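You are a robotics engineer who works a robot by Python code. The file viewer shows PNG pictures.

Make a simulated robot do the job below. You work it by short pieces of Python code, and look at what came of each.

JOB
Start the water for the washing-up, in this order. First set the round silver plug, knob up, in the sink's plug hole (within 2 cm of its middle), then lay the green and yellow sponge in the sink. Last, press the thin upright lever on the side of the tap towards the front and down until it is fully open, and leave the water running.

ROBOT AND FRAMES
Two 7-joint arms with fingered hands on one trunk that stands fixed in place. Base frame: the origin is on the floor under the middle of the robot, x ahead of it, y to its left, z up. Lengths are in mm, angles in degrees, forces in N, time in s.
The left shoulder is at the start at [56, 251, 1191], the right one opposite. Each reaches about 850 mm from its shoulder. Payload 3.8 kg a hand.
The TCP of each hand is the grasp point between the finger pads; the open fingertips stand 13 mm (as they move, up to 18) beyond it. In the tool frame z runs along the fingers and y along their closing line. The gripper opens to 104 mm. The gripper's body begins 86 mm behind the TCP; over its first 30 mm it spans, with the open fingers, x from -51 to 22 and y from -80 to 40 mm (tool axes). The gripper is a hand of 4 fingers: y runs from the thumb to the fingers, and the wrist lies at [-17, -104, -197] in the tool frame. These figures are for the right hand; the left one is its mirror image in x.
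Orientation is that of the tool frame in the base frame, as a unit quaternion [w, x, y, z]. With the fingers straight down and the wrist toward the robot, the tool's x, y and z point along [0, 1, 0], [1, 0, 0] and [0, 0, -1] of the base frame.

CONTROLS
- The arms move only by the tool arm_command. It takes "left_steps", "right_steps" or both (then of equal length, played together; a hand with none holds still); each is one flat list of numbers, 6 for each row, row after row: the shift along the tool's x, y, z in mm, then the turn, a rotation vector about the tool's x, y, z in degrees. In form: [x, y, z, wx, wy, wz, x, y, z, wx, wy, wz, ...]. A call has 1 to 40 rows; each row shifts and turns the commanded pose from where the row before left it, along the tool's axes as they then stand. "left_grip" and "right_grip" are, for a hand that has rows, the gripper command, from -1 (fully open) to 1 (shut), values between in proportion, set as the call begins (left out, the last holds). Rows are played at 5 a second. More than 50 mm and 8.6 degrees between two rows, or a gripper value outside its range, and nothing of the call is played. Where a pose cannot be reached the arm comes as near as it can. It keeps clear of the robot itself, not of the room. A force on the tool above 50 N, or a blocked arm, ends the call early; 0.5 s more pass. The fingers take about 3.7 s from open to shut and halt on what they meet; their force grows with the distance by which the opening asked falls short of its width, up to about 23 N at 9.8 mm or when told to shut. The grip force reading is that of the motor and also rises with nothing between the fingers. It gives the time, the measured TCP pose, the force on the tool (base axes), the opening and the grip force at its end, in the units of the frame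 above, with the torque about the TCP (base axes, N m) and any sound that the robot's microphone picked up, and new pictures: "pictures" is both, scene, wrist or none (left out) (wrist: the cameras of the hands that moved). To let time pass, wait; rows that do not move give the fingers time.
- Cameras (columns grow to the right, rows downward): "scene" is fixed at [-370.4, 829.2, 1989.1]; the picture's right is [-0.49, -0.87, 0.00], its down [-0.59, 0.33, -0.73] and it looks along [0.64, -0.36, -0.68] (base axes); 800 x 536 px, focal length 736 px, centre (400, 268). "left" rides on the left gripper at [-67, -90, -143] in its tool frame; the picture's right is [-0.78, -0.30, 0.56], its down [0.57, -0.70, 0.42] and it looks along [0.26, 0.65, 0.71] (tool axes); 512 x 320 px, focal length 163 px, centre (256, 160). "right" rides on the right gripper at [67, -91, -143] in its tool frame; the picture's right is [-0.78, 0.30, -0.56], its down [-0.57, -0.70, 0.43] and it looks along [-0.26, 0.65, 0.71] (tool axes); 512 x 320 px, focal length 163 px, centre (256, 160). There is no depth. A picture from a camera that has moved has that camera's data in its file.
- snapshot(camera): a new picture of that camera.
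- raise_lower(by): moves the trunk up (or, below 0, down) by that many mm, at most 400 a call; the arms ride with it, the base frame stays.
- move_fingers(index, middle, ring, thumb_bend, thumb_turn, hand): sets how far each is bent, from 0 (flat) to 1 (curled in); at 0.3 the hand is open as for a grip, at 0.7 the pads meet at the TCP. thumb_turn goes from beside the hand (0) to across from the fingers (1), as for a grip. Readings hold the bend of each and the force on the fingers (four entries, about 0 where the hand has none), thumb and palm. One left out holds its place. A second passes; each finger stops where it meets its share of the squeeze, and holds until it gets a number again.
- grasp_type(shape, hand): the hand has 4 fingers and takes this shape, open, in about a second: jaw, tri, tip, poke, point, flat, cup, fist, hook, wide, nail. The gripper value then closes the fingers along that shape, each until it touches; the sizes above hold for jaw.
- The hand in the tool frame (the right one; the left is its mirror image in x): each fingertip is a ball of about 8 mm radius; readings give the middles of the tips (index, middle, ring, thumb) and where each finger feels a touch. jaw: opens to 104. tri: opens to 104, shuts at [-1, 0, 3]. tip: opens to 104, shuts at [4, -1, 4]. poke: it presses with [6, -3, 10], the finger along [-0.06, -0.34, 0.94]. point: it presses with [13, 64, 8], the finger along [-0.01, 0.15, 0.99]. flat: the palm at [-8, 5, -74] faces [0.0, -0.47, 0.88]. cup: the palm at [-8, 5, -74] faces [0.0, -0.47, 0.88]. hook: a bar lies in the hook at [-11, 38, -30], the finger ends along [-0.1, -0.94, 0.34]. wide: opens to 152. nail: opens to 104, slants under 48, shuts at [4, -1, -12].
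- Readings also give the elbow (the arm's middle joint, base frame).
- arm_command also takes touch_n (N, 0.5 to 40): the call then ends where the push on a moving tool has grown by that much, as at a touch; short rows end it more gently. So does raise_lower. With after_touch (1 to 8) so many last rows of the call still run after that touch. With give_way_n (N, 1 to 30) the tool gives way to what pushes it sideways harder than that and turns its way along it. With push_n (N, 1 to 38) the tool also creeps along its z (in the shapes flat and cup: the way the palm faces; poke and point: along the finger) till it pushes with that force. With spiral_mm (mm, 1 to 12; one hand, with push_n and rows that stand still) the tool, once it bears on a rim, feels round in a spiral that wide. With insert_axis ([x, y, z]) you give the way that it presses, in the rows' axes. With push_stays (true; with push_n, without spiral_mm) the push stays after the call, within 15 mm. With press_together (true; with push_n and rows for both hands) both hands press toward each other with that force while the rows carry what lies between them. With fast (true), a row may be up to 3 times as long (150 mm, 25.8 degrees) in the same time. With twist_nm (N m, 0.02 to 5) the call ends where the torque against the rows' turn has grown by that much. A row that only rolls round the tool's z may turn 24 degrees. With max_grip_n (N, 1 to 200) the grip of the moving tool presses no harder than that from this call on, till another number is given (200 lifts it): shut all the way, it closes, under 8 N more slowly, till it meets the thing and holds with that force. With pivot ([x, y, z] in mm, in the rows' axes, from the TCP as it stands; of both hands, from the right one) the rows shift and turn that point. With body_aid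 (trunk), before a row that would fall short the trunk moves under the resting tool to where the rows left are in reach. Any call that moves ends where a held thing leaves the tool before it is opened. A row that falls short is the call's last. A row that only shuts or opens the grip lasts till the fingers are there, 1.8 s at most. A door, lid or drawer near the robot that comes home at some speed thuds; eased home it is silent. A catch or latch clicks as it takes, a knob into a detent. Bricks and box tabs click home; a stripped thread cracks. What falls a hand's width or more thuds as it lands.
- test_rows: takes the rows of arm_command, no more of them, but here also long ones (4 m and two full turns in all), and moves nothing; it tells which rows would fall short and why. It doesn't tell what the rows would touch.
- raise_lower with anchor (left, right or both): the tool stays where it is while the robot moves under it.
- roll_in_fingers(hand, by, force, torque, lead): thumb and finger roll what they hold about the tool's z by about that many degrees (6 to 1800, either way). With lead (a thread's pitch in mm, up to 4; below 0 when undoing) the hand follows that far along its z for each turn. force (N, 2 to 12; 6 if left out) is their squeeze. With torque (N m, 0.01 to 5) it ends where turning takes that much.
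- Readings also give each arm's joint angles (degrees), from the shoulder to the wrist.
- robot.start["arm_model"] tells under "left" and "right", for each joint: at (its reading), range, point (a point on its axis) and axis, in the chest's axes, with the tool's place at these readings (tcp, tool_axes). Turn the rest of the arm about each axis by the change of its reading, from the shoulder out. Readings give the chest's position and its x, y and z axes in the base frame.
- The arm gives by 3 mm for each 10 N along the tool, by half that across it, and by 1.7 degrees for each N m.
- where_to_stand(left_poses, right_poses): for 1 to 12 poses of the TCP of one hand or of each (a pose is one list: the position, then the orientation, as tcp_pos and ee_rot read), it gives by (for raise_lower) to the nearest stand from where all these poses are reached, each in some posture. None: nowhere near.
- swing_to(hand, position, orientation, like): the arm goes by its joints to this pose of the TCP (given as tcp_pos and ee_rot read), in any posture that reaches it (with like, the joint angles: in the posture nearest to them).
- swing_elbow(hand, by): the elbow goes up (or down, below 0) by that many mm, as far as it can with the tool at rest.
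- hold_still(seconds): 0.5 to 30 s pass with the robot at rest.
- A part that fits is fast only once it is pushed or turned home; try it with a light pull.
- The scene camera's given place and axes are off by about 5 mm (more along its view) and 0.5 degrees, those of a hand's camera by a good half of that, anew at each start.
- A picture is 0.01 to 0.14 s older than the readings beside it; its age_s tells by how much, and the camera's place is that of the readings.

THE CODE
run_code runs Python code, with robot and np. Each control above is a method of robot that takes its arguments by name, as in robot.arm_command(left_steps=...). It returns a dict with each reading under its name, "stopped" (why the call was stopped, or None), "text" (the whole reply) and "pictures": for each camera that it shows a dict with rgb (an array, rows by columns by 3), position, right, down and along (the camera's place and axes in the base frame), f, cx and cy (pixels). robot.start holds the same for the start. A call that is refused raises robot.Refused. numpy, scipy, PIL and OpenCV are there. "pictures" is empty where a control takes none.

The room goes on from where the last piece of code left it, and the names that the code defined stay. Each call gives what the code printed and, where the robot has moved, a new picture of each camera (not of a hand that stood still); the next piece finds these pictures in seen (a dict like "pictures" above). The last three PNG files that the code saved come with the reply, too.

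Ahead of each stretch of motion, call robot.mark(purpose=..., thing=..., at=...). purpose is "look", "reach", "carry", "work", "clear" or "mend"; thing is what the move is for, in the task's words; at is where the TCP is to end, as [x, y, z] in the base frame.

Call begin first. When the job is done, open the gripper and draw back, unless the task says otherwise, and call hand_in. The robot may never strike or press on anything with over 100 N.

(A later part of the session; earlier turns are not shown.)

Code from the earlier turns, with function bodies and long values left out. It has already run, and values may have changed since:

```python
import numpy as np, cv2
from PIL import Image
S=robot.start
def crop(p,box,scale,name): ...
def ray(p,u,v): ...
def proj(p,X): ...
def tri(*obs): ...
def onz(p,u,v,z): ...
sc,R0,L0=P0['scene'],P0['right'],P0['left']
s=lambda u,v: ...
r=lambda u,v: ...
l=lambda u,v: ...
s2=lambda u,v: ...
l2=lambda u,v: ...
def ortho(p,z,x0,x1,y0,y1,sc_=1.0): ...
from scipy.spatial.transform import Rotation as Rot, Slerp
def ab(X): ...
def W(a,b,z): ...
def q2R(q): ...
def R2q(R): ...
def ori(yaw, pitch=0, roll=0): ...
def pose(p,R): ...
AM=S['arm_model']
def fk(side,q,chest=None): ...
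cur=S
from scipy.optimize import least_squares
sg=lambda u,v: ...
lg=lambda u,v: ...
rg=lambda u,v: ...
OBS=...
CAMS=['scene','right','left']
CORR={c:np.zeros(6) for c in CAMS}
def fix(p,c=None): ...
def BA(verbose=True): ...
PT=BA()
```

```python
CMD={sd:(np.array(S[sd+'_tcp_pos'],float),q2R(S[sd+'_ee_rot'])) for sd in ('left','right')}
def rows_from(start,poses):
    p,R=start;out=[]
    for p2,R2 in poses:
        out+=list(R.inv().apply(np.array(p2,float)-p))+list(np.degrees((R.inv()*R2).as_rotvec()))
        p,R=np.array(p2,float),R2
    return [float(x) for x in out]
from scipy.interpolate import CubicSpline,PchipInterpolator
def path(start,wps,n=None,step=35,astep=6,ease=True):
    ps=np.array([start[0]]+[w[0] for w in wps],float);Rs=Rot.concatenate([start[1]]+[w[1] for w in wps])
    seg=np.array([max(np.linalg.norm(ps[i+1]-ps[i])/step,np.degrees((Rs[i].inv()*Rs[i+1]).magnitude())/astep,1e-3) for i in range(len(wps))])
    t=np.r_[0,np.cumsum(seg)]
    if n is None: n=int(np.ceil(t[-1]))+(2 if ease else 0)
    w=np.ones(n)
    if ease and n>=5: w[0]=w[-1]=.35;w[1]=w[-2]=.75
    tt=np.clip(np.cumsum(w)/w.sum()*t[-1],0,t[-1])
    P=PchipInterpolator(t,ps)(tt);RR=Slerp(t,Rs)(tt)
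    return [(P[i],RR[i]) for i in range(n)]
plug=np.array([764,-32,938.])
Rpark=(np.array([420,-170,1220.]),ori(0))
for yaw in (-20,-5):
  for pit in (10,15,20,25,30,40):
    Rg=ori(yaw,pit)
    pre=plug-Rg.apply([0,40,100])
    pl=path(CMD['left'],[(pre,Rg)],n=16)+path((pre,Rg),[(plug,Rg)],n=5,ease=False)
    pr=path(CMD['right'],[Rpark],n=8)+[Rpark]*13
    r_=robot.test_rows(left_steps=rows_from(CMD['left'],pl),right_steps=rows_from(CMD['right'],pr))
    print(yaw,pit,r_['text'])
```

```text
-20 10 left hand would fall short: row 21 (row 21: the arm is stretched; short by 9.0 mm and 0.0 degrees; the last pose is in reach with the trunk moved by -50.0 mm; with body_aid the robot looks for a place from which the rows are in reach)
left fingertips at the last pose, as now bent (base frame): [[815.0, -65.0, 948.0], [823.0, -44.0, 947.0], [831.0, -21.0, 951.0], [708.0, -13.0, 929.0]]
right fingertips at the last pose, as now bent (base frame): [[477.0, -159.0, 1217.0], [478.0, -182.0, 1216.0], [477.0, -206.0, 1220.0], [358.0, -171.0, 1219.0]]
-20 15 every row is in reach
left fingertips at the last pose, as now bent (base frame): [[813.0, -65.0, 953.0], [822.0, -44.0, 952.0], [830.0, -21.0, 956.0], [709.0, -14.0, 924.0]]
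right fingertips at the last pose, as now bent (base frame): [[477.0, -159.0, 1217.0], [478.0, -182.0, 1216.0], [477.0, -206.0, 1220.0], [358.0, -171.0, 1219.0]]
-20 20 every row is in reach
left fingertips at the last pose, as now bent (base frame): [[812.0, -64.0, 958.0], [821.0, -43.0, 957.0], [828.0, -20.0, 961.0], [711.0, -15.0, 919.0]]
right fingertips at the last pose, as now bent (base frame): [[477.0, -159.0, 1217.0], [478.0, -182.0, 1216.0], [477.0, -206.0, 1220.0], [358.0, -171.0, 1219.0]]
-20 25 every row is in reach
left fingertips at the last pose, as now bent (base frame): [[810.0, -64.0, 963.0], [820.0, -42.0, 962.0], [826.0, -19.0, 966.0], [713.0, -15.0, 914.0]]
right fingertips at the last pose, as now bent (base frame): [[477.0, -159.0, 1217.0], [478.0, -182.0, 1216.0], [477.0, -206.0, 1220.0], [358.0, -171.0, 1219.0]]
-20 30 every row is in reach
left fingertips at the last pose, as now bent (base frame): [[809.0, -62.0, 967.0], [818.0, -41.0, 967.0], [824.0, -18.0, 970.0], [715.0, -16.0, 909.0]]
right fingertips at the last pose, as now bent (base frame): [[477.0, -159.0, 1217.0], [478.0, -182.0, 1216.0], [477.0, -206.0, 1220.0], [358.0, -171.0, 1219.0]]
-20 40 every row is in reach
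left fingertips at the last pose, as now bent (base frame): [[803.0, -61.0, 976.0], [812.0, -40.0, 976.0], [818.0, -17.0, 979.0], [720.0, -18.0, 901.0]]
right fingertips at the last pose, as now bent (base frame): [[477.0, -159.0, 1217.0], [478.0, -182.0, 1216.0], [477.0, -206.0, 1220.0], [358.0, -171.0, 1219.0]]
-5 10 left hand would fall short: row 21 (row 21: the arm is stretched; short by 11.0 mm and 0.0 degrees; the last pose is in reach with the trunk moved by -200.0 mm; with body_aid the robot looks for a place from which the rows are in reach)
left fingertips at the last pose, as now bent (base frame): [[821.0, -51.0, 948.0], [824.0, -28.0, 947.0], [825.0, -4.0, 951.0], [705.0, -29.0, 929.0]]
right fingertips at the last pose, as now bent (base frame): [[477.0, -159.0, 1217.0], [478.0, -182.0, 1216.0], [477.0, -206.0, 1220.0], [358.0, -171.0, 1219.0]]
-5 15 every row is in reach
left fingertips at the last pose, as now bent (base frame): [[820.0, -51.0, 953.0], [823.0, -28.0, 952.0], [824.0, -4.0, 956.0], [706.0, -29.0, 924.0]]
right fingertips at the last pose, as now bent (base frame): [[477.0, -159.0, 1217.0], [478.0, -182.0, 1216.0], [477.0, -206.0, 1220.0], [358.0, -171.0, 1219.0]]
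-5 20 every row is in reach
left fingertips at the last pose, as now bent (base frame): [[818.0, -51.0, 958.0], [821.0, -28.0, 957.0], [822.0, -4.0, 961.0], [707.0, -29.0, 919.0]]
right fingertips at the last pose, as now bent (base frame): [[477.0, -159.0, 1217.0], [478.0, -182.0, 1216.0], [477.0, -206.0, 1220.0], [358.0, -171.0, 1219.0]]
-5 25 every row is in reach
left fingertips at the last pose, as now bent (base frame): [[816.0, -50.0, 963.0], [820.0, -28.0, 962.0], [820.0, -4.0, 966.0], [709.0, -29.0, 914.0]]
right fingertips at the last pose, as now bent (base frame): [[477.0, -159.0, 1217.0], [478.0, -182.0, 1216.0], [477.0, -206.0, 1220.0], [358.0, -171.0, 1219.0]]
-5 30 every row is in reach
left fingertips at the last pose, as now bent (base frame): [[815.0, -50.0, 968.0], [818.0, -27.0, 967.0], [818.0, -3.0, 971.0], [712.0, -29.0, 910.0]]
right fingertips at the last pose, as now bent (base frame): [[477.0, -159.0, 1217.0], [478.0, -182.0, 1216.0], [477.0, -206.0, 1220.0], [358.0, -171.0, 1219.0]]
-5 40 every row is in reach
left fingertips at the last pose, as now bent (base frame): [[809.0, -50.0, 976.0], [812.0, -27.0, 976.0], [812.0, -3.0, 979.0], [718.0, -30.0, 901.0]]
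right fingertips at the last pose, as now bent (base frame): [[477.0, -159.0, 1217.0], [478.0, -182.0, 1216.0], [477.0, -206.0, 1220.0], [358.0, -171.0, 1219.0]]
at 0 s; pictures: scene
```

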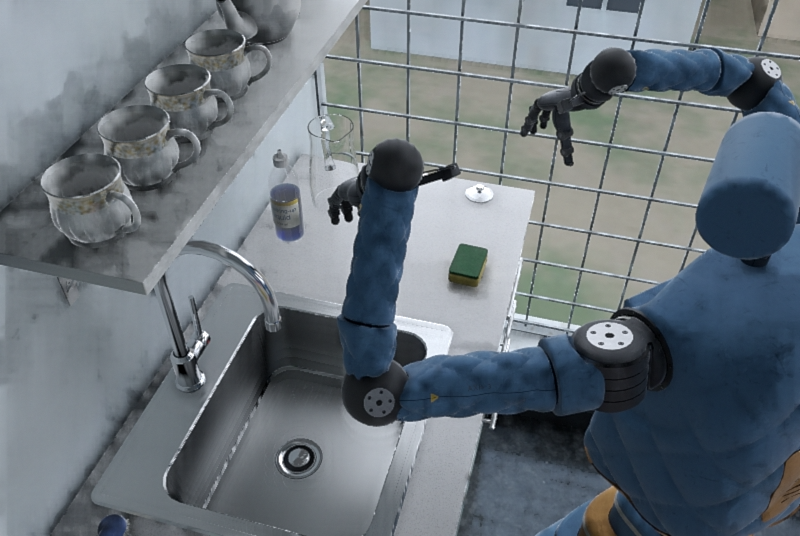

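```python
def show(r_,sides=('left',)):
    print('stopped:',r_['stopped'],'t',r_.get('time_s'))
    for sd in sides:
        for k in ('tcp_pos','ee_rot','ft_force','torque','width','grip_force','bend','finger forces','fingertips','joint angles','elbow'):
            print(' ',sd,k,r_.get(sd+'_'+k))
    print('  chest',r_.get('chest position'),r_.get('trunk travel left (down, up)'))
    for k in r_:
        if k not in S: print('  ',k,r_[k])
def play(left=None,right=None,test=True,**kw):
    global cur
    a={}
    if left is not None: a['left_steps']=rows_from(CMD['left'],left)
    if right is not None: a['right_steps']=rows_from(CMD['right'],right)
    if test:
        t=robot.test_rows(**a)['text']
        if 'every row is in reach' not in t:
            print('NOT PLAYED:',t);raise RuntimeError('short')
    r_=robot.arm_command(**a,**kw);cur=r_
    for sd,ps in (('left',left),('right',right)):
        if ps is not None:
            CMD[sd]=ps[-1] if not r_['stopped'] else (np.array(r_[sd+'_tcp_pos'],float),q2R(r_[sd+'_ee_rot']))
    show(r_,[sd for sd,ps in (('left',left),('right',right)) if ps is not None])
    return r_
Rg=ori(-20,15)
pre=plug+np.array([-19,7,95])
Rpark=(np.array([435,-150,1220.]),ori(0))
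robot.mark(purpose='reach',thing='round silver plug',at=[float(x) for x in plug])
r_=robot.grasp_type(shape='tri',hand='left');show(r_)
pl=path(CMD['left'],[(np.array([640,130,1130.]),ori(-14,10)),(pre,Rg)],n=18)
pr=path(CMD['right'],[Rpark],n=8)+[Rpark]*10
r_=play(pl,pr,left_grip=0.05)
print(pre,R2q(Rg))
```

```text
stopped: None t 0.9
  left tcp_pos [411.1, 434.7, 1244.7]
  left ee_rot [-0.001, 0.707, 0.707, -0.001]
  left ft_force [-0.4, 0.2, -0.1]
  left torque [-0.02, -0.01, -0.02]
  left width 103.8
  left grip_force 0.1
  left bend [0.3, 0.3, 0.92, 0.3, 0.98]
  left finger forces [0.0, 0.1, 0.0, 0.0, 0.0, 0.0]
  left fingertips [[-11.1, 58.4, 2.9], [11.2, 60.0, 3.7], [29.9, -7.4, -48.9], [-0.8, -59.4, 0.7]]
  left joint angles [82.9, 70.7, -19.9, 110.0, 82.8, -115.3, 28.3]
  left elbow [175.1, 552.2, 1192.6]
  chest [41.4, 0.8, 1192.0] [-343.0, 414.0]
stopped: None t 5.7
  left tcp_pos [743.0, -25.6, 1034.3]
  left ee_rot [0.109, 0.811, 0.569, 0.078]
  left ft_force [-0.2, 0.5, 0.4]
  left torque [-0.02, -0.01, 0.01]
  left width 49.3
  left grip_force 0.1
  left bend [0.51, 0.51, 0.95, 0.51, 1.0]
  left finger forces [0.0, 0.2, 0.0, 0.0, 0.0, 0.0]
  left fingertips [[-9.7, 33.0, 3.4], [10.8, 31.2, 3.6], [30.4, -6.6, -54.3], [-0.2, -33.2, 2.6]]
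  left joint angles [84.4, 1.2, -62.6, 52.2, 39.9, -56.4, 29.7]
  left elbow [378.6, 230.9, 1142.7]
  right tcp_pos [432.6, -153.7, 1222.9]
  right ee_rot [0.0, 0.707, 0.707, 0.0]
  right ft_force [-0.2, -0.5, -0.8]
  right torque [0.01, 0.01, 0.0]
  right width 104.0
  right grip_force 0.0
  right bend [0.3, 0.3, 0.3, 0.3, 0.98]
  right finger forces [0.0, 0.0, 0.1, 0.1, 0.0, 0.1]
  right fingertips [[11.5, 59.4, 3.2], [-10.7, 60.0, 4.5], [-35.0, 59.9, 0.3], [0.8, -60.1, 0.4]]
  right joint angles [124.5, 42.6, -76.1, 120.2, -91.2, 100.1, -103.3]
  right elbow [277.1, -446.7, 1322.3]
  chest [41.3, -1.9, 1192.4] [-343.0, 414.0]
   left joints allow a turn about the tool's z of [30.0, -50.0]
   right joints allow a turn about the tool's z of [140.0, -60.0]
[ 745.  -25. 1033.] [0.10692079719031317, 0.8121440849941729, 0.5686694104253472, 0.07486674818404884]
at 6 s; pictures: scene, right, left
```

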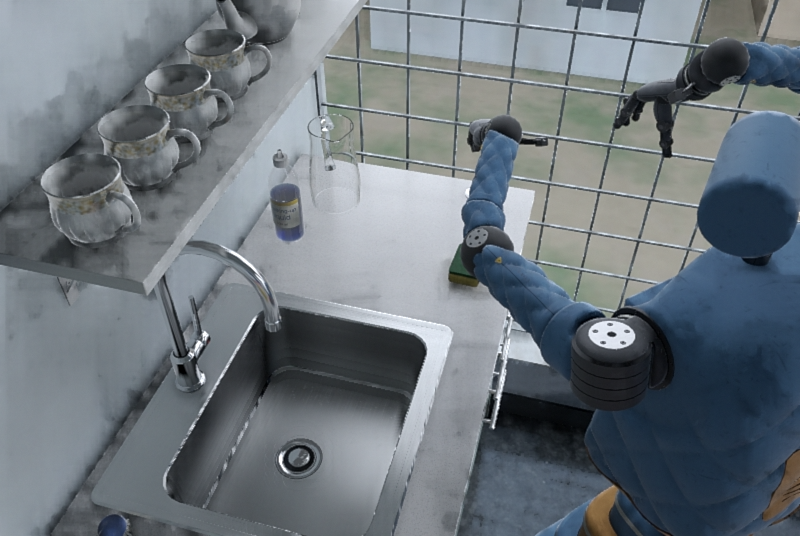

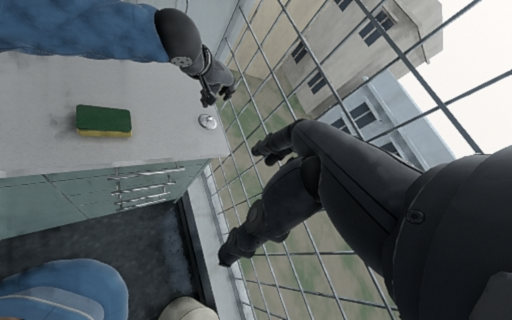

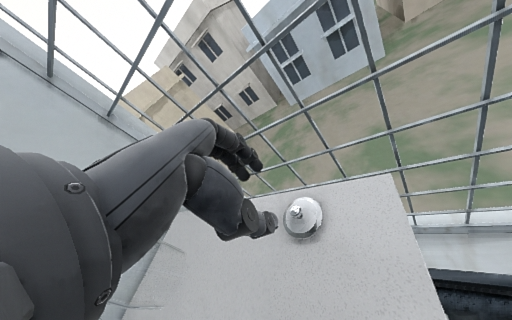

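```python
def grab():
    out={}
    for k,p in seen.items():
        p=dict(p);p['cam']=k;out[k]=p
    return out
P1=grab();L1,R1,S1=P1['left'],P1['right'],P1['scene']
crop(L1,(250,180,340,255),12,'a.png')
crop(R1,(60,80,250,180),6,'b.png')
crop(L1,(130,0,512,250),3,'c.png')
for n in PT: print(n,proj(fix(L1),PT[n]),(proj(fix(L1),PT[n])-[130,0])*3,proj(fix(R1),PT[n]))
```

```text
corner [391.1 173.7] [783.3 521.1] [230.1 152.8]
stem [300.4 215.6] [511.2 646.9] [207.6 120.3]
disc [303.  216.6] [519.  649.7] [207.4 121.7]
sp1 [273.5 513.1] [ 430.6 1539.3] [129.3 109.3]
sp2 [386.5 654.8] [ 769.5 1964.4] [131.7 130.2]
sp3 [ 553.8 2492.7] [1271.5 7478. ] [ 76.1 127.4]
sp4 [ 232.  1035.3] [ 306.1 3105.9] [ 76.6 103.6]
drain [-208.9 3229.3] [-1016.6  9688. ] [-206.5   60.4]
spout [ 643.5 -463.4] [ 1540.6 -1390.1] [-2119.8 -1093.6]
g01 [230.1 180.7] [300.4 542.1] [221.4  77.5]
g02 [254.3 173.2] [372.9 519.7] [228.5  96.4]
g04 [330.5 148.4] [601.6 445.1] [246.6 141.2]
g05 [390.1 131.1] [780.2 393.3] [254.9 165.3]
g11 [202.1 160.4] [216.3 481.1] [233.   54.3]
g12 [225.4 148.9] [286.3 446.6] [241.5  74.4]
g13 [258.2 133.1] [384.7 399.4] [251.1  97.3]
g21 [166.1 133.7] [108.2 401.1] [248.4  24.3]
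g22 [187.9 115.7] [173.8 347.2] [259.1  46.4]
g23 [220.1  89.4] [270.2 268.2] [271.5  71.8]
g32 [134.5  68.4] [ 13.5 205.3] [283.3   7.9]
g33 [158.6  22.8] [85.8 68.5] [299.3  34.5]
at 6 s; pictures: a.png, b.png, c.png
```

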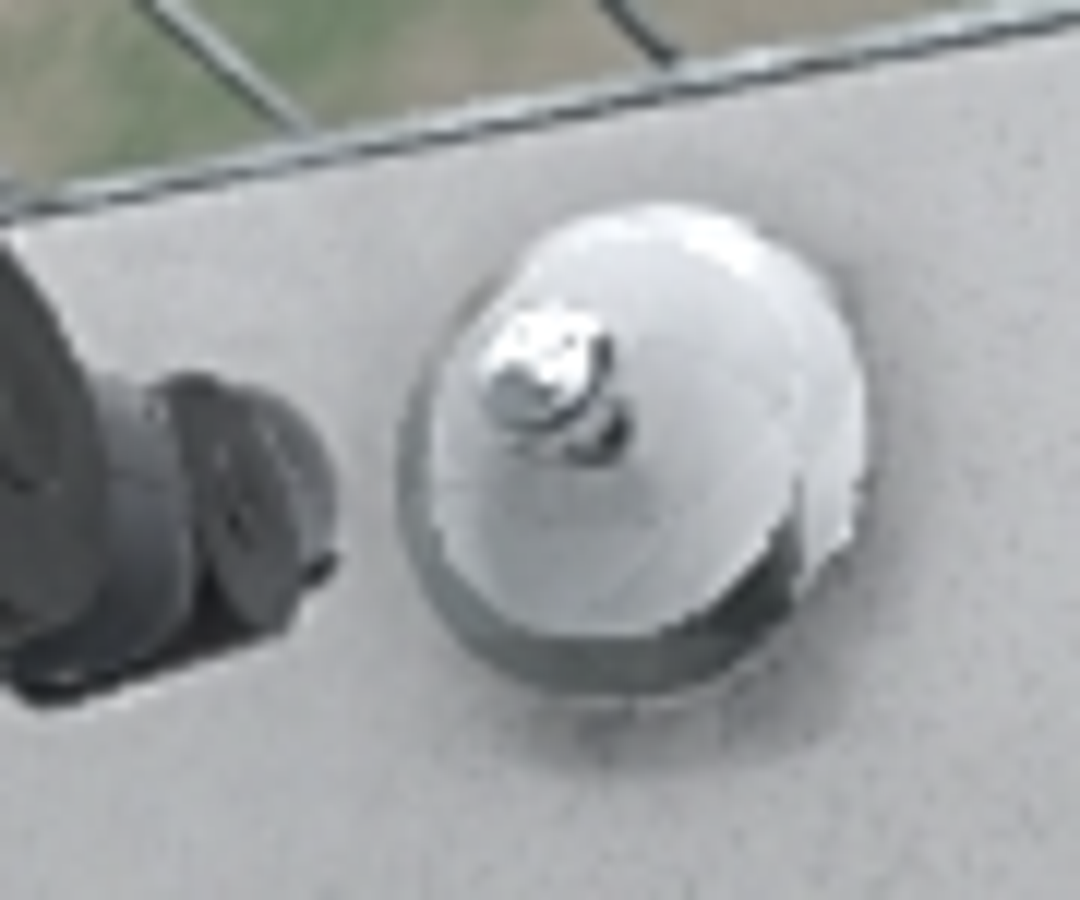

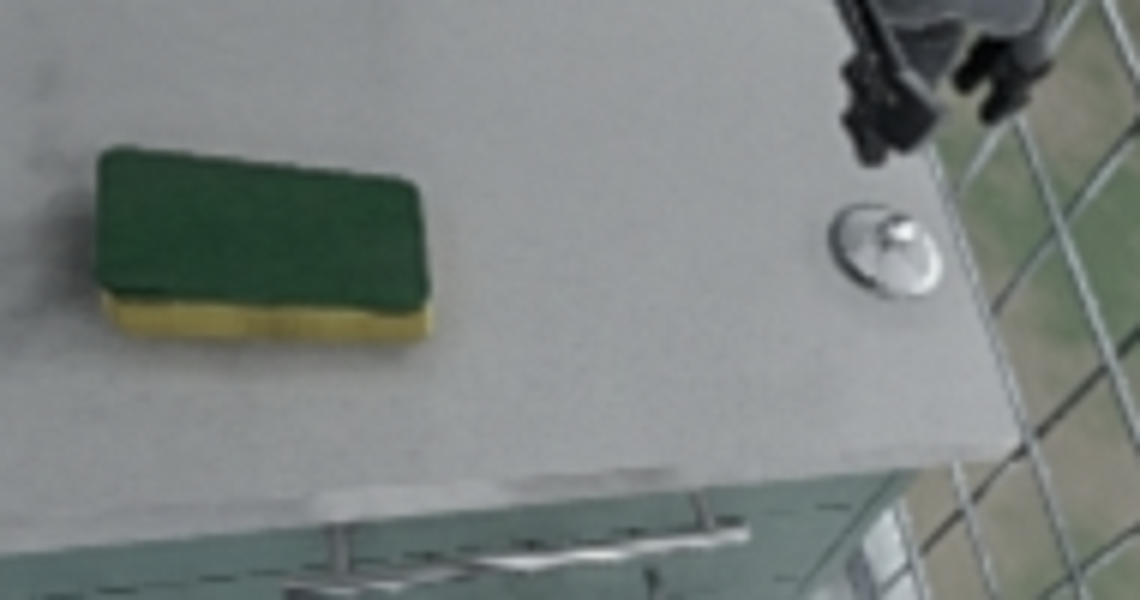

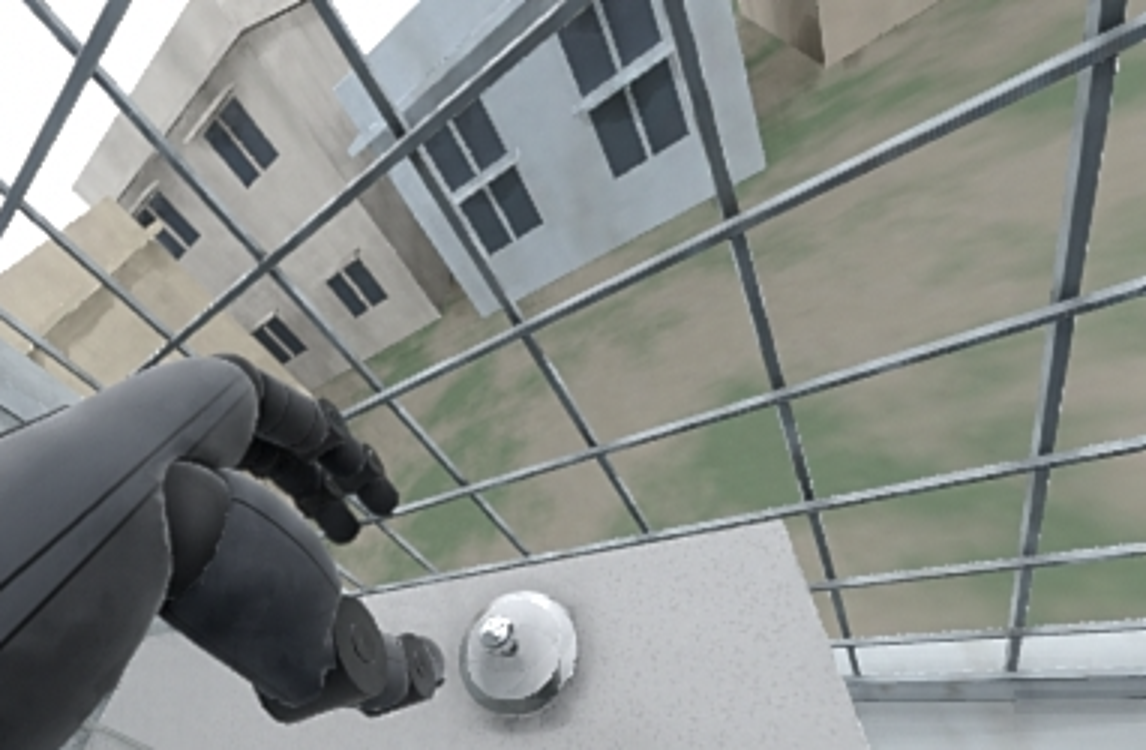

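```python
la=lambda u,v:(L1,250+u/12,180+v/12)
rb=lambda u,v:(R1,60+u/6,80+v/6)
lc=lambda u,v:(L1,130+u/3,v/3)
OBS['disc']+=[la(632,453),rb(886,251)]
OBS['stem']+=[la(598,432)]
OBS['knob']=[s(419,190),r(840,163),l(219,177),la(546,366),rb(900,230)]
OBS['corner']+=[lc(782,520)]
OBS['sp1']+=[rb(418,178)];OBS['sp2']+=[rb(431,306)];OBS['sp3']+=[rb(94,285)];OBS['sp4']+=[rb(99,142)]
OBS['g13']+=[lc(385,397)];OBS['g23']+=[lc(268,265)];OBS['g33']+=[lc(84,62)];OBS['g32']+=[lc(13,201)];OBS['g22']+=[lc(174,343)]
OBS['g04']+=[lc(597,452)];OBS['g05']+=[lc(781,396)]
PT=BA()
f1=fix(L1)
for uv in [(398,470),(870,420),(660,200),(615,705)]:
    X=onz(f1,*la(*uv)[1:],PT['disc'][2]);print(X,np.linalg.norm(X-PT['disc']))
print((PT['knob']-f1['position'])@f1['along']/163.1*130/12)
```

```text
scene [3.86, 4.14, 8.04, 0.05, -0.14, 0.22]
right [2.22, 0.43, 0.4, -0.01, 0.15, 0.22]
left [-3.61, 2.07, 2.6, -0.28, 0.11, -0.13]
corner [ 714.8 -158.1  910.2] [ 393.7 -617.2  910.2] [[0.0, -0.0], [0.2, -0.5], [-0.1, 0.1], [0.2, 0.0]]
stem [764.9 -30.2 922.4] [ 519.5 -562.2  922.4] [[-0.0, 0.1], [-0.0, 0.0], [0.0, -0.0], [-0.0, -0.0]]
disc [764.  -31.4 916.2] [ 518.  -562.5  916.2] [[0.6, -0.1], [-0.2, 0.0], [-0.0, 0.4], [-0.1, -0.4], [-0.5, -0.1]]
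sp1 [612.  125.3 942.3] [ 521.4 -344.1  942.3] [[-0.2, -0.0], [0.2, 0.3], [0.0, -0.1], [-0.2, -0.1]]
sp2 [566.4  82.5 941. ] [ 458.9 -342.2  941. ] [[0.2, 0.4], [0.1, -0.1], [0.1, 0.0], [0.1, -0.4]]
sp3 [503.9 152.3 941.1] [ 464.  -248.6  941.1] [[-0.3, -0.1], [-0.1, -0.0], [0.3, 0.1], [0.2, -0.0]]
sp4 [549.6 193.9 941.6] [ 525.7 -251.5  941.6] [[-0.4, -0.3], [0.0, 0.1], [0.3, 0.2], [-0.0, 0.1]]
drain [421.8 607.  741.6] [727.5 131.  741.6] [[0.3, 0.1], [-0.6, -0.1]]
spout [ 425.7  610.8 1110.4] [ 732.9  130.9 1110.4] [[0.2, 0.2], [-0.3, -0.2]]
g01 [1178.3   74.9  822.7] [ 886.2 -780.2  822.7] [[0.1, 0.0], [-0.2, -0.0], [0.0, 0.1]]
g02 [1084.6  -15.9  824.2] [ 755.7 -778.2  824.2] [[0.1, 0.1], [0.1, -0.1]]
g04 [ 898.8 -198.8  825.9] [ 495.  -776.1  825.9] [[-0.3, 0.3], [0.1, -0.3], [0.0, -0.1]]
g05 [ 812.9 -294.7  819.2] [ 366.5 -783.2  819.2] [[-0.2, 0.3], [0.1, -0.2], [-0.1, -0.1]]
g11 [1171.5   75.1  966.3] [ 881.5 -775.3  966.3] [[0.2, -0.0], [-0.3, 0.2], [0.1, -0.0]]
g12 [1079.6  -15.   967.4] [ 752.8 -774.   967.4] [[-0.0, -0.0], [0.1, 0.1], [0.0, -0.1]]
g13 [ 992.  -109.   964.2] [ 624.4 -778.6  964.2] [[-0.3, -0.2], [0.4, 0.1], [0.0, 0.1]]
g21 [1170.    75.1 1106.6] [ 880.4 -774.2 1106.6] [[0.2, -0.1], [-0.5, -0.0], [-0.2, 0.2]]
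g22 [1083.1  -16.8 1104.9] [ 754.  -777.7 1104.9] [[0.1, -0.2], [0.3, 0.1], [-0.0, 0.4]]
g23 [ 989.6 -109.  1104.7] [ 622.7 -776.8 1104.7] [[0.1, -0.1], [-0.1, -0.2], [0.0, 0.1]]
g32 [1081.   -17.1 1245.5] [ 752.3 -776.5 1245.5] [[-0.1, 0.0], [0.2, 0.1], [-0.1, 0.1]]
g33 [ 987.9 -107.2 1246.2] [ 622.7 -774.4 1246.2] [[0.1, -0.0], [0.1, -0.0], [-0.0, 0.1]]
knob [768.8 -32.1 933.5] [ 520.9 -566.4  933.5] [[-0.2, -0.3], [0.1, 1.8], [-0.3, -0.1], [0.2, -0.0], [-0.3, -0.2]]
[788.6  -6.  916.2] 35.36484032590199
[742.7 -54.6 916.2] 31.489195639120776
[786.8 -59.2 916.2] 35.95066335040115
[742.4  -8.1 916.2] 31.84009381163174
16.724622791325974
at 6 s; pictures: none, as the robot has not moved
```

```python
def sync():
    for sd in ('left','right'):
        if sd+'_tcp_pos' in cur: CMD[sd]=(np.array(cur[sd+'_tcp_pos'],float),q2R(cur[sd+'_ee_rot']))
sync()
for z in (934,936,938,940): print(onz(f1,*la(546,366)[1:],z))
knob=np.array([764.7,-30.7,937.])
g=knob-Rg.apply([0.5,0,1])
print(robot.test_rows(left_steps=rows_from(CMD['left'],path(CMD['left'],[(g,Rg)],n=8)))['text'])
r_=play(path(CMD['left'],[(g+[0,0,24],Rg)],n=5),left_grip=0.25)
```

```text
[768.6 -32.  934. ]
[767.1 -32.1 936. ]
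[765.6 -32.1 938. ]
[764.  -32.2 940. ]
every row is in reach
left fingertips at the last pose, as now bent (base frame): [[792.0, -53.0, 943.0], [798.0, -33.0, 943.0], [756.0, 3.0, 989.0], [735.0, -21.0, 928.0]]
stopped: None t 7.3
  left tcp_pos [765.3, -32.0, 963.8]
  left ee_rot [0.103, 0.812, 0.569, 0.073]
  left ft_force [-0.6, -0.7, -0.7]
  left torque [-0.05, 0.01, 0.01]
  left width 39.5
  left grip_force 0.0
  left bend [0.55, 0.55, 0.95, 0.55, 1.0]
  left finger forces [0.1, 0.1, 0.0, 0.1, 0.0, 0.0]
  left fingertips [[-9.1, 27.1, 3.9], [10.9, 28.2, 4.1], [30.4, -6.6, -54.3], [-0.1, -28.3, 3.8]]
  left joint angles [85.2, -5.3, -74.5, 33.1, 50.1, -41.4, 26.3]
  left elbow [372.4, 189.9, 1141.7]
  chest [41.4, -1.3, 1192.5] [-343.0, 414.0]
   left joints allow a turn about the tool's z of [10.0, -30.0]
at 7 s; pictures: scene, left
```

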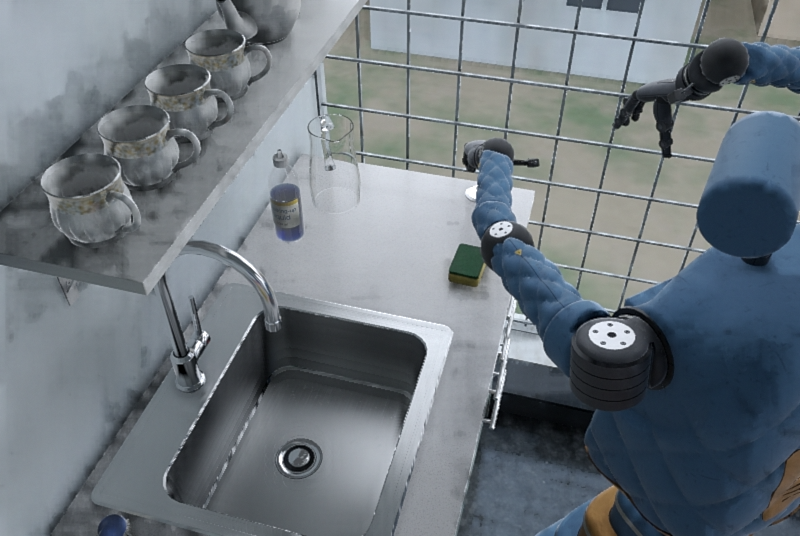

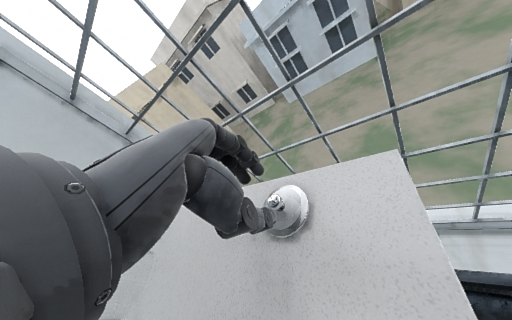

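```python
P2=grab();L2=P2['left']
def overlay(p,box,scale,name,balls=(),lines=()):
    f=fix(p)
    im=Image.fromarray(np.asarray(p['rgb']).astype(np.uint8)).crop(box)
    im=np.array(im.resize((int(im.width*scale),int(im.height*scale)),Image.BICUBIC))
    for X,rad,col in balls:
        uv=(proj(f,X)-box[:2])*scale;d=(X-f['position'])@f['along']
        cv2.circle(im,tuple(int(x) for x in uv),max(1,int(rad*f['f']/d*scale)),col,1,cv2.LINE_AA)
    for Xs,col in lines:
        uv=(proj(f,np.array(Xs))-box[:2])*scale
        cv2.polylines(im,[uv.astype(np.int32)],False,col,1,cv2.LINE_AA)
    Image.fromarray(im).save(name)
def tips(r_,sd='left'):
    return q2R(r_[sd+'_ee_rot']).apply(np.array(r_[sd+'_fingertips']))+np.array(r_[sd+'_tcp_pos'])
def circ(c,rad): t=np.linspace(0,2*np.pi,50);return np.array(c)+rad*np.stack([np.cos(t),np.sin(t),0*t],1)
overlay(L2,(220,140,320,245),10,'a.png',[(t,8,(255,0,0)) for t in tips(cur)]+[(knob,8,(0,200,0)),(PT['stem'],1,(0,200,0))],[(circ(PT['disc'],33.5),(0,0,255))])
crop(L2,(130,0,512,250),3,'c.png')
```

```text
at 7 s; pictures: a.png, c.png
```

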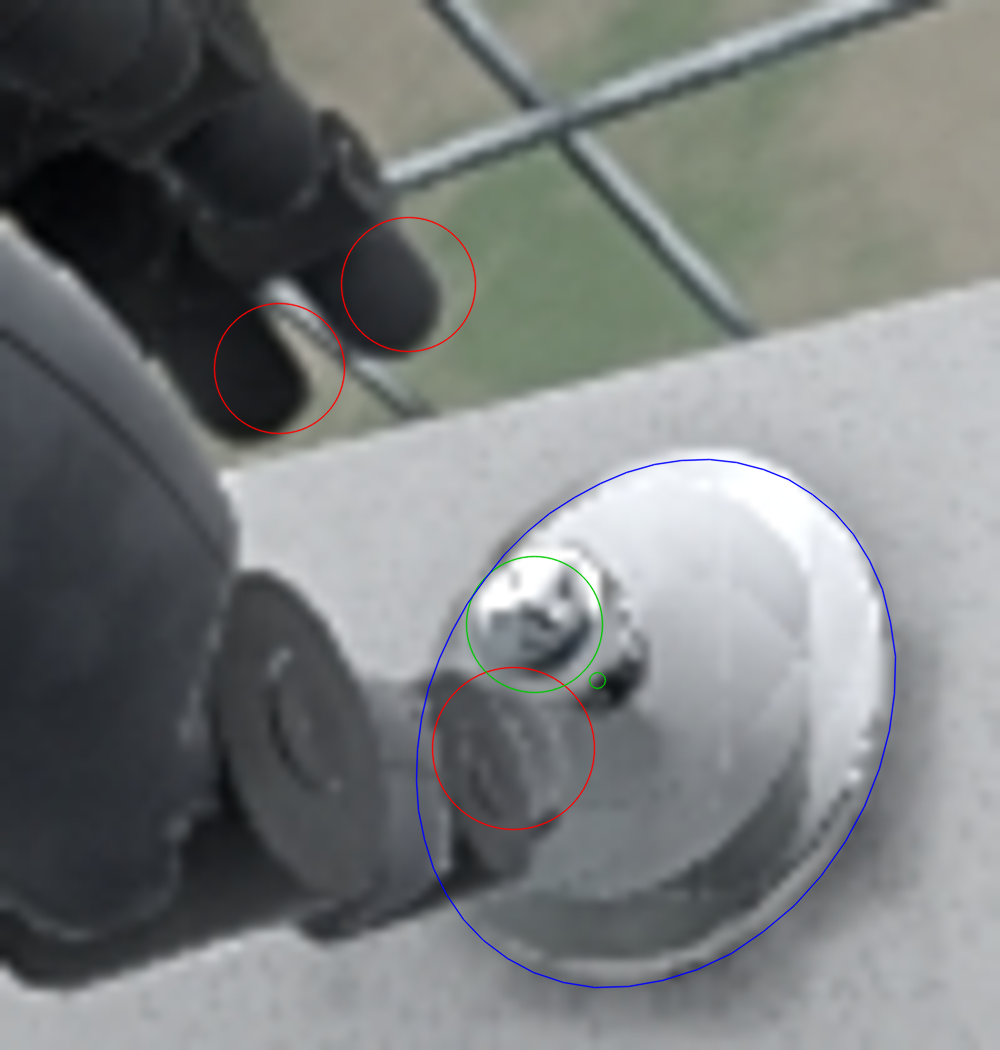

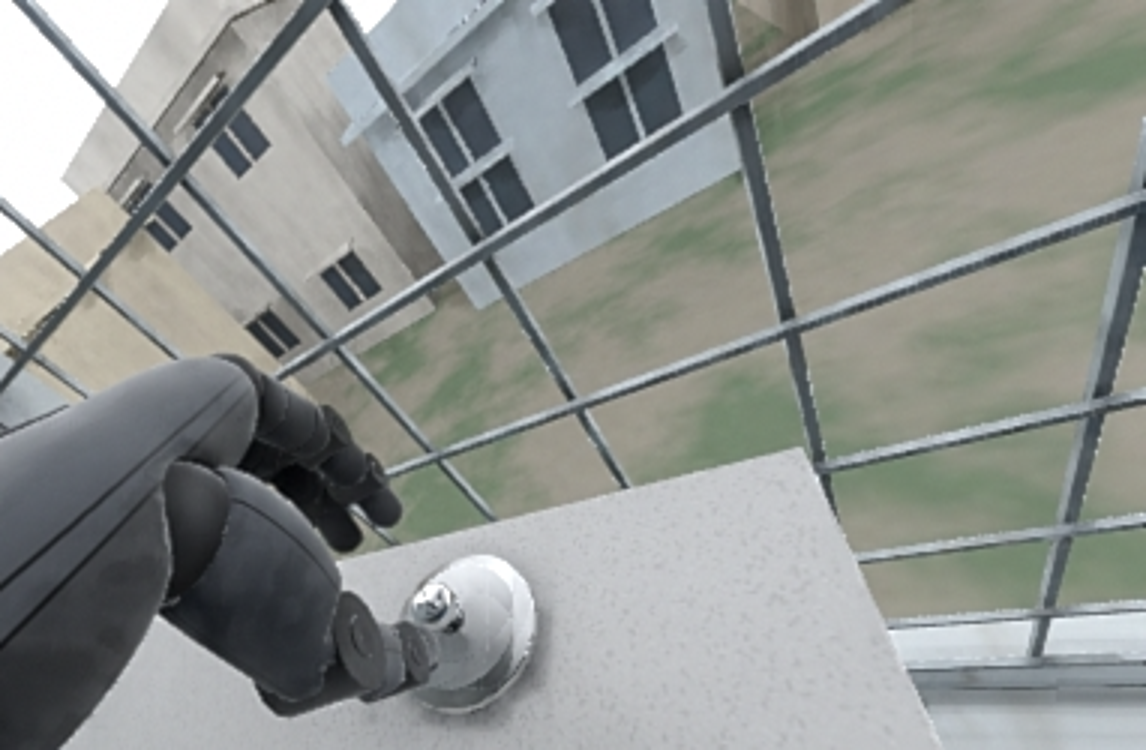

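```python
lb=lambda u,v:(L2,220+u/10,140+v/10)
lc2=lambda u,v:(L2,130+u/3,v/3)
OBS['knob']=[s(419,190),l(219,177),la(546,366),rb(900,230),lb(531,610)]
OBS['stem']+=[lb(605,668)]
OBS['corner']+=[lc2(802,447)]
OBS['g04']+=[lc2(578,405)];OBS['g05']+=[lc2(790,329)];OBS['g13']+=[lc2(334,341)];OBS['g23']+=[lc2(177,171)];OBS['g22']+=[lc2(88,280)]
PT=BA(False);print(CORR)
p_,R_=np.array(cur['left_tcp_pos']),q2R(cur['left_ee_rot'])
for n in ('knob','stem','disc','corner','drain'): print(n,PT[n],R_.inv().apply(PT[n]-p_))
for c in (np.zeros(6),CORR['left'],CORR['left']*[.4,1,1,1,1,1]):
    X,e=tri((fix(L1,c),)+la(546,366)[1:],(fix(L2,c),)+lb(531,610)[1:]);print(X,e,R_.inv().apply(X-p_))
    print('  tips',(proj(fix(L2,c),tips(cur))-[220,140])*10)
    # rim fit
    rim1=[la(*x) for x in [(398,470),(868,420),(660,202),(615,705),(430,590),(500,675),(780,250),(800,605),(530,250),(850,335)]]
    rim2=[lb(*x) for x in [(700,447),(800,488),(865,570),(888,670),(870,780),(800,895),(700,962),(600,982),(500,950),(600,478),(520,532)]]
    def rs(x):
        return [np.linalg.norm(onz(fix(p,c),u,v,x[2])[:2]-x[:2])-x[3] for p,u,v in rim1+rim2]
    o=least_squares(rs,[764,-31,916,33]);print('  rim',o.x,np.std(o.fun))
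```

```text
{'scene': array([ 2.9,  5.1, 10. ,  0.1, -0.1,  0.2]), 'right': array([2.7, 0.4, 0.7, 0. , 0.1, 0.3]), 'left': array([-3.6,  2.3,  2.9, -0.2,  0.1, -0.2])}
knob [767.9 -32.  935.3] [ 0.8 -4.7 28.2]
stem [766.  -31.4 921.9] [  0.7 -10.   40.7]
disc [763.9 -31.7 917.1] [ -0.2 -13.   44.9]
corner [ 714.6 -157.6  911.6] [-135.4  -17.7   49.1]
drain [422.8 606.2 742.1] [ 482.7 -578.2   80. ]
[763.4 -36.2 939.3] [[-0.0, 0.2], [0.1, -0.2]] [-4.6 -6.5 23.6]
  tips [[ 381.6  308.3]
 [ 254.6  391.6]
 [-211.9  591.5]
 [ 479.5  769.4]]
  rim [770.  -35.  909.2  34.9] 0.7904793003922485
[764.7 -32.2 939.4] [[-0.0, 0.2], [0.1, -0.2]] [-0.5 -6.6 23.5]
  tips [[ 408.1  285.9]
 [ 278.2  370.5]
 [-186.9  566.8]
 [ 512.7  751.2]]
  rim [771.1 -31.2 909.6  34.6] 0.7447807987576325
[763.9 -33.7 938. ] [[-0.0, 0.2], [0.1, -0.2]] [-2.1 -7.2 24.7]
  tips [[ 390.2  285.8]
 [ 260.9  370.4]
 [-211.6  566.8]
 [ 491.1  751.1]]
  rim [770.3 -32.6 908.2  34.6] 0.7470199505892496
at 7 s; pictures: none, as the robot has not moved
```

```python
sync()
knob=np.array([765.3,-32.8,937.5])
g=knob-Rg.apply([0.4,0,0])
r_=play(path(CMD['left'],[(g,Rg)],n=4),touch_n=3)
```

```text
stopped: None t 9.4
  left tcp_pos [766.6, -34.6, 936.4]
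  left ee_rot [0.107, 0.813, 0.568, 0.076]
  left ft_force [1.1, 0.2, 2.3]
  left torque [0.01, 0.06, 0.0]
  left width 39.6
  left grip_force 0.1
  left bend [0.55, 0.55, 0.95, 0.55, 1.0]
  left finger forces [0.1, 0.0, 0.0, 0.1, 2.1, 0.1]
  left fingertips [[-9.1, 27.1, 3.9], [10.9, 28.2, 4.1], [30.4, -6.6, -54.3], [0.1, -26.7, 2.7]]
  left joint angles [84.0, -6.2, -79.2, 30.4, 52.4, -36.9, 27.4]
  left elbow [366.2, 185.1, 1130.9]
  chest [41.2, -0.1, 1191.2] [-343.0, 414.0]
   left_touch [None, None, None, [-4.4, -30.7, 13.1]]
   left joints allow a turn about the tool's z of [0.0, -30.0]
at 9 s; pictures: scene, left
```

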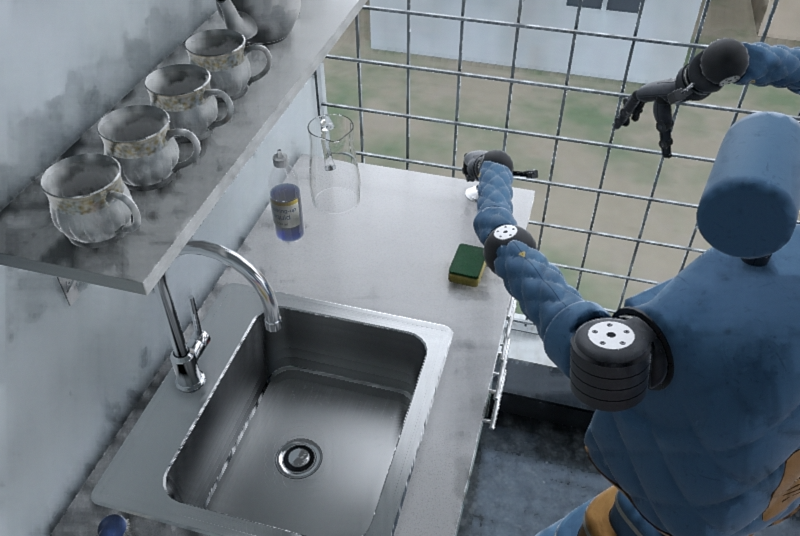

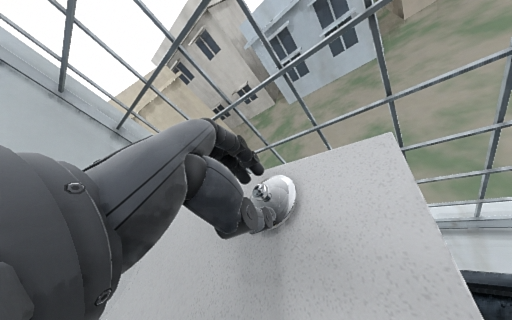

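```python
P3=grab();L3=P3['left']
p_,R_=np.array(cur['left_tcp_pos']),q2R(cur['left_ee_rot'])
tc=R_.apply([-4.4,-30.7,13.1])+p_;print(tc)
overlay(L3,(215,135,315,240),10,'a.png',[(t,8,(255,0,0)) for t in tips(cur)]+[(knob,8,(0,200,0)),(PT['stem'],1,(0,200,0)),(tc,1,(255,255,0))],[(circ(PT['disc'],33.5),(0,0,255))])
```

```text
[740.5 -29.7 915.8]
at 9 s; pictures: a.png
```

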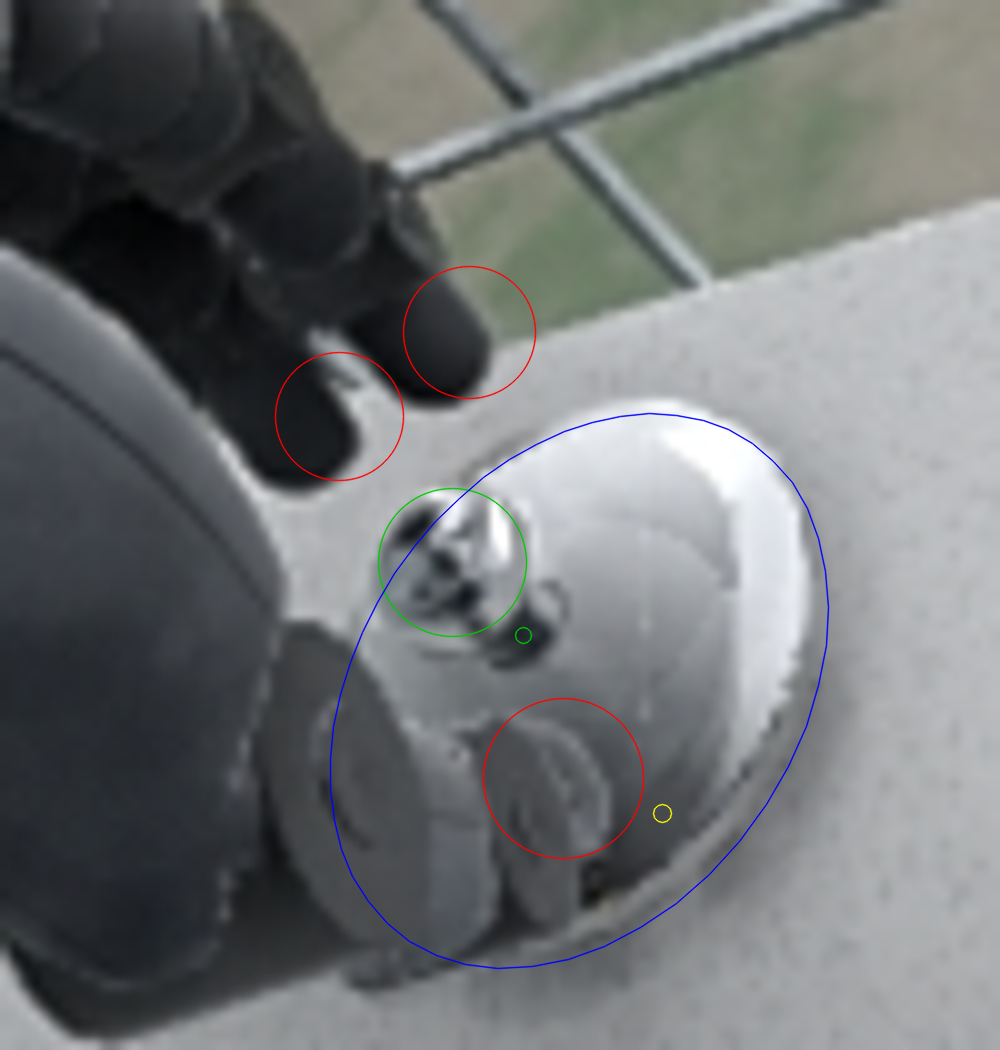

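```python
l3=lambda u,v:(L3,215+u/10,135+v/10)
for c in (np.zeros(6),CORR['left']*.5,CORR['left']):
    X,e=tri((fix(L1,c),)+la(546,366)[1:],(fix(L2,c),)+lb(531,610)[1:],(fix(L3,c),)+l3(448,560)[1:]);print(X,e,R_.inv().apply(X-p_))
    for z in (933,936,939): print('   z',z,R_.inv().apply(onz(fix(L3,c),*l3(448,560)[1:],z)-p_))
    for z in (917,920): print('   stem z',z,R_.inv().apply(onz(fix(L3,c),*l3(522,628)[1:],z)+[0,0,936-z]-p_))
    rim3=[l3(*x) for x in [(660,395),(750,425),(803,490),(812,590),(790,700),(745,790),(670,875),(580,925),(560,420),(480,475)]]
    for z in (910,913,916):
        o=least_squares(lambda x:[np.linalg.norm(onz(fix(p,c),u,v,z)[:2]-x[:2])-x[2] for p,u,v in rim3],[764,-31,33]);print('   rim',z,o.x,R_.inv().apply(np.r_[o.x[:2],936]-p_))
    print('  tips',((proj(fix(L3,c),tips(cur))-[215,135])*10).round().tolist())
```

```text
[764.9 -36.2 937.6] [[-0.1, 0.1], [0.3, -0.3], [-0.2, 0.2]] [-2.1 -0.7 -1.4]
   z 933 [0.1 2.9 4.3]
   z 936 [-1.6  0.5  0.6]
   z 939 [-3.2 -1.8 -3.2]
   stem z 917 [1.  4.1 1.5]
   stem z 920 [-0.4  1.3  0.8]
   rim 910 [772.1 -36.5  34.8] [0.1 5.5 1.9]
   rim 913 [769.1 -36.9  34.1] [-1.3  2.9  1.2]
   rim 916 [766.  -37.2  33.4] [-2.7  0.2  0.5]
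  tips [[443.0, 355.0], [316.0, 438.0], [-141.0, 635.0], [530.0, 797.0]]
[765.6 -34.2 937.4] [[-0.1, 0.1], [0.3, -0.3], [-0.2, 0.2]] [ 0.  -0.7 -1.3]
   z 933 [2.1 2.7 4.3]
   z 936 [0.5 0.4 0.5]
   z 939 [-1.2 -1.9 -3.2]
   stem z 917 [3.1 4.  1.5]
   stem z 920 [1.6 1.2 0.8]
   rim 910 [772.8 -34.6  34.6] [2.1 5.5 1.9]
   rim 913 [769.7 -34.9  33.9] [0.8 2.8 1.2]
   rim 916 [766.7 -35.3  33.2] [-0.6  0.2  0.5]
  tips [[457.0, 344.0], [328.0, 427.0], [-129.0, 622.0], [547.0, 788.0]]
[766.4 -32.2 937.3] [[-0.1, 0.1], [0.3, -0.2], [-0.3, 0.2]] [ 2.2 -0.7 -1.1]
   z 933 [4.1 2.6 4.2]
   z 936 [2.5 0.3 0.5]
   z 939 [ 0.9 -2.  -3.2]
   stem z 917 [5.1 3.9 1.5]
   stem z 920 [3.7 1.2 0.7]
   rim 910 [773.4 -32.7  34.4] [4.2 5.4 1.9]
   rim 913 [770.4 -33.   33.7] [2.8 2.8 1.2]
   rim 916 [767.3 -33.3  33. ] [1.4 0.1 0.5]
  tips [[470.0, 333.0], [340.0, 416.0], [-116.0, 610.0], [563.0, 779.0]]
at 9 s; pictures: none, as the robot has not moved
```

```python
sync()
p,R=CMD['left']
g=p+[0,0,1.5]+R.apply([-1,0,0])
r_=play([(g,R)]*9,left_grip=1,max_grip_n=7)
```

```text
stopped: None t 11.7
  left tcp_pos [765.4, -34.7, 937.2]
  left ee_rot [0.107, 0.812, 0.568, 0.074]
  left ft_force [0.1, -0.3, -0.4]
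  left torque [0.01, 0.01, 0.01]
  left width 14.1
  left grip_force 5.5
  left bend [0.64, 0.66, 1.0, 0.65, 1.0]
  left finger forces [2.1, 2.1, 0.0, 0.1, 4.2, 0.1]
  left fingertips [[-8.2, 16.0, 3.5], [10.8, 13.0, 4.1], [30.0, -7.3, -61.3], [0.5, -15.7, 2.6]]
  left joint angles [84.0, -6.2, -79.2, 30.7, 52.3, -37.1, 27.6]
  left elbow [366.2, 185.1, 1130.9]
  chest [41.4, -0.2, 1191.2] [-343.0, 414.0]
   left_mean force [0.12, -0.15, 0.2]
   left_touch [[-5.6, 10.9, 2.4], [7.5, 9.2, 1.9], None, [1.8, -8.7, 3.8]]
   right_mean force [-0.05, -0.07, -0.02]
   left joints allow a turn about the tool's z of [0.0, -30.0]
at 12 s; pictures: scene, left
```

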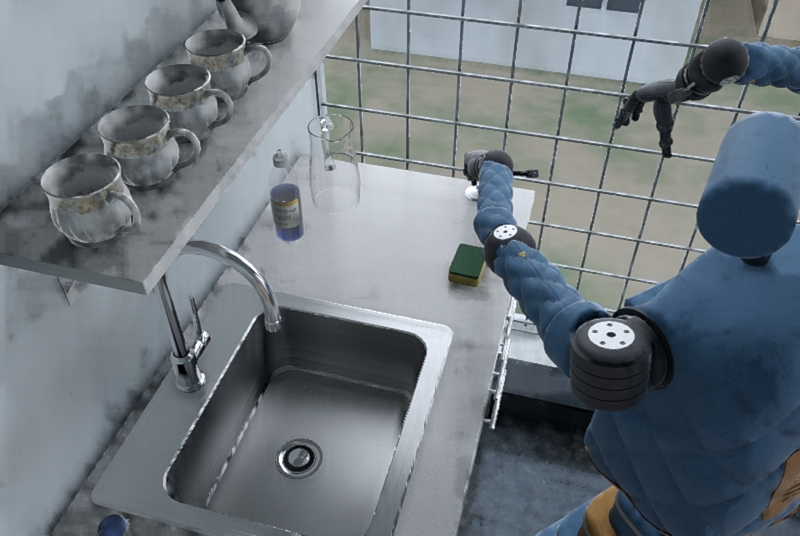

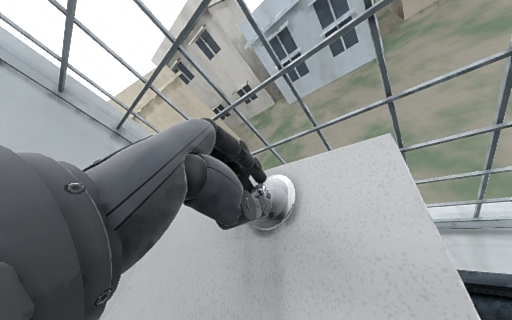

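```python
P4=grab();L4=P4['left'];S4=P4['scene']
fs=fix(S4)
crop(S4,(80,230,480,536),2.8,'a.png')
crop(L4,(215,135,315,240),8,'b.png')
for nm,(u,v) in dict(back1=(255,318),back2=(167,470),left=(200,511),left2=(290,534),right=(300,312),right2=(400,329),front=(425,360),front2=(374,515),tapbase=(190,381)).items():
    print(nm,ab(onz(fs,u,v,912)))
print('drain',[ab(onz(fs,298.9,458.1,z)) for z in (720,730,740,750)])
for nm,(u,v) in dict(back1=(262,393),back2=(205,506),right=(330,375)).items():
    print(nm,ab(onz(fs,u,v,748)))
```

```text
back1 [873.5 -50.4 912. ]
back2 [874.1 306.  912. ]
left [787.9 358.5 912. ]
left2 [636.9 356.9 912. ]
right [793.  -89.4 912. ]
right2 [587.2 -97.6 912. ]
front [520.9 -34.  912. ]
front2 [521.7 292.7 912. ]
tapbase [924.3 127.6 912. ]
drain [array([735.5, 116.6, 720. ]), array([732.2, 122.3, 730. ]), array([728.9, 128.1, 740. ]), array([725.6, 133.9, 750. ])]
back1 [857.2   6.7 748. ]
back2 [855.2 272.4 748. ]
right [736.4 -75.7 748. ]
at 12 s; pictures: a.png, b.png
```

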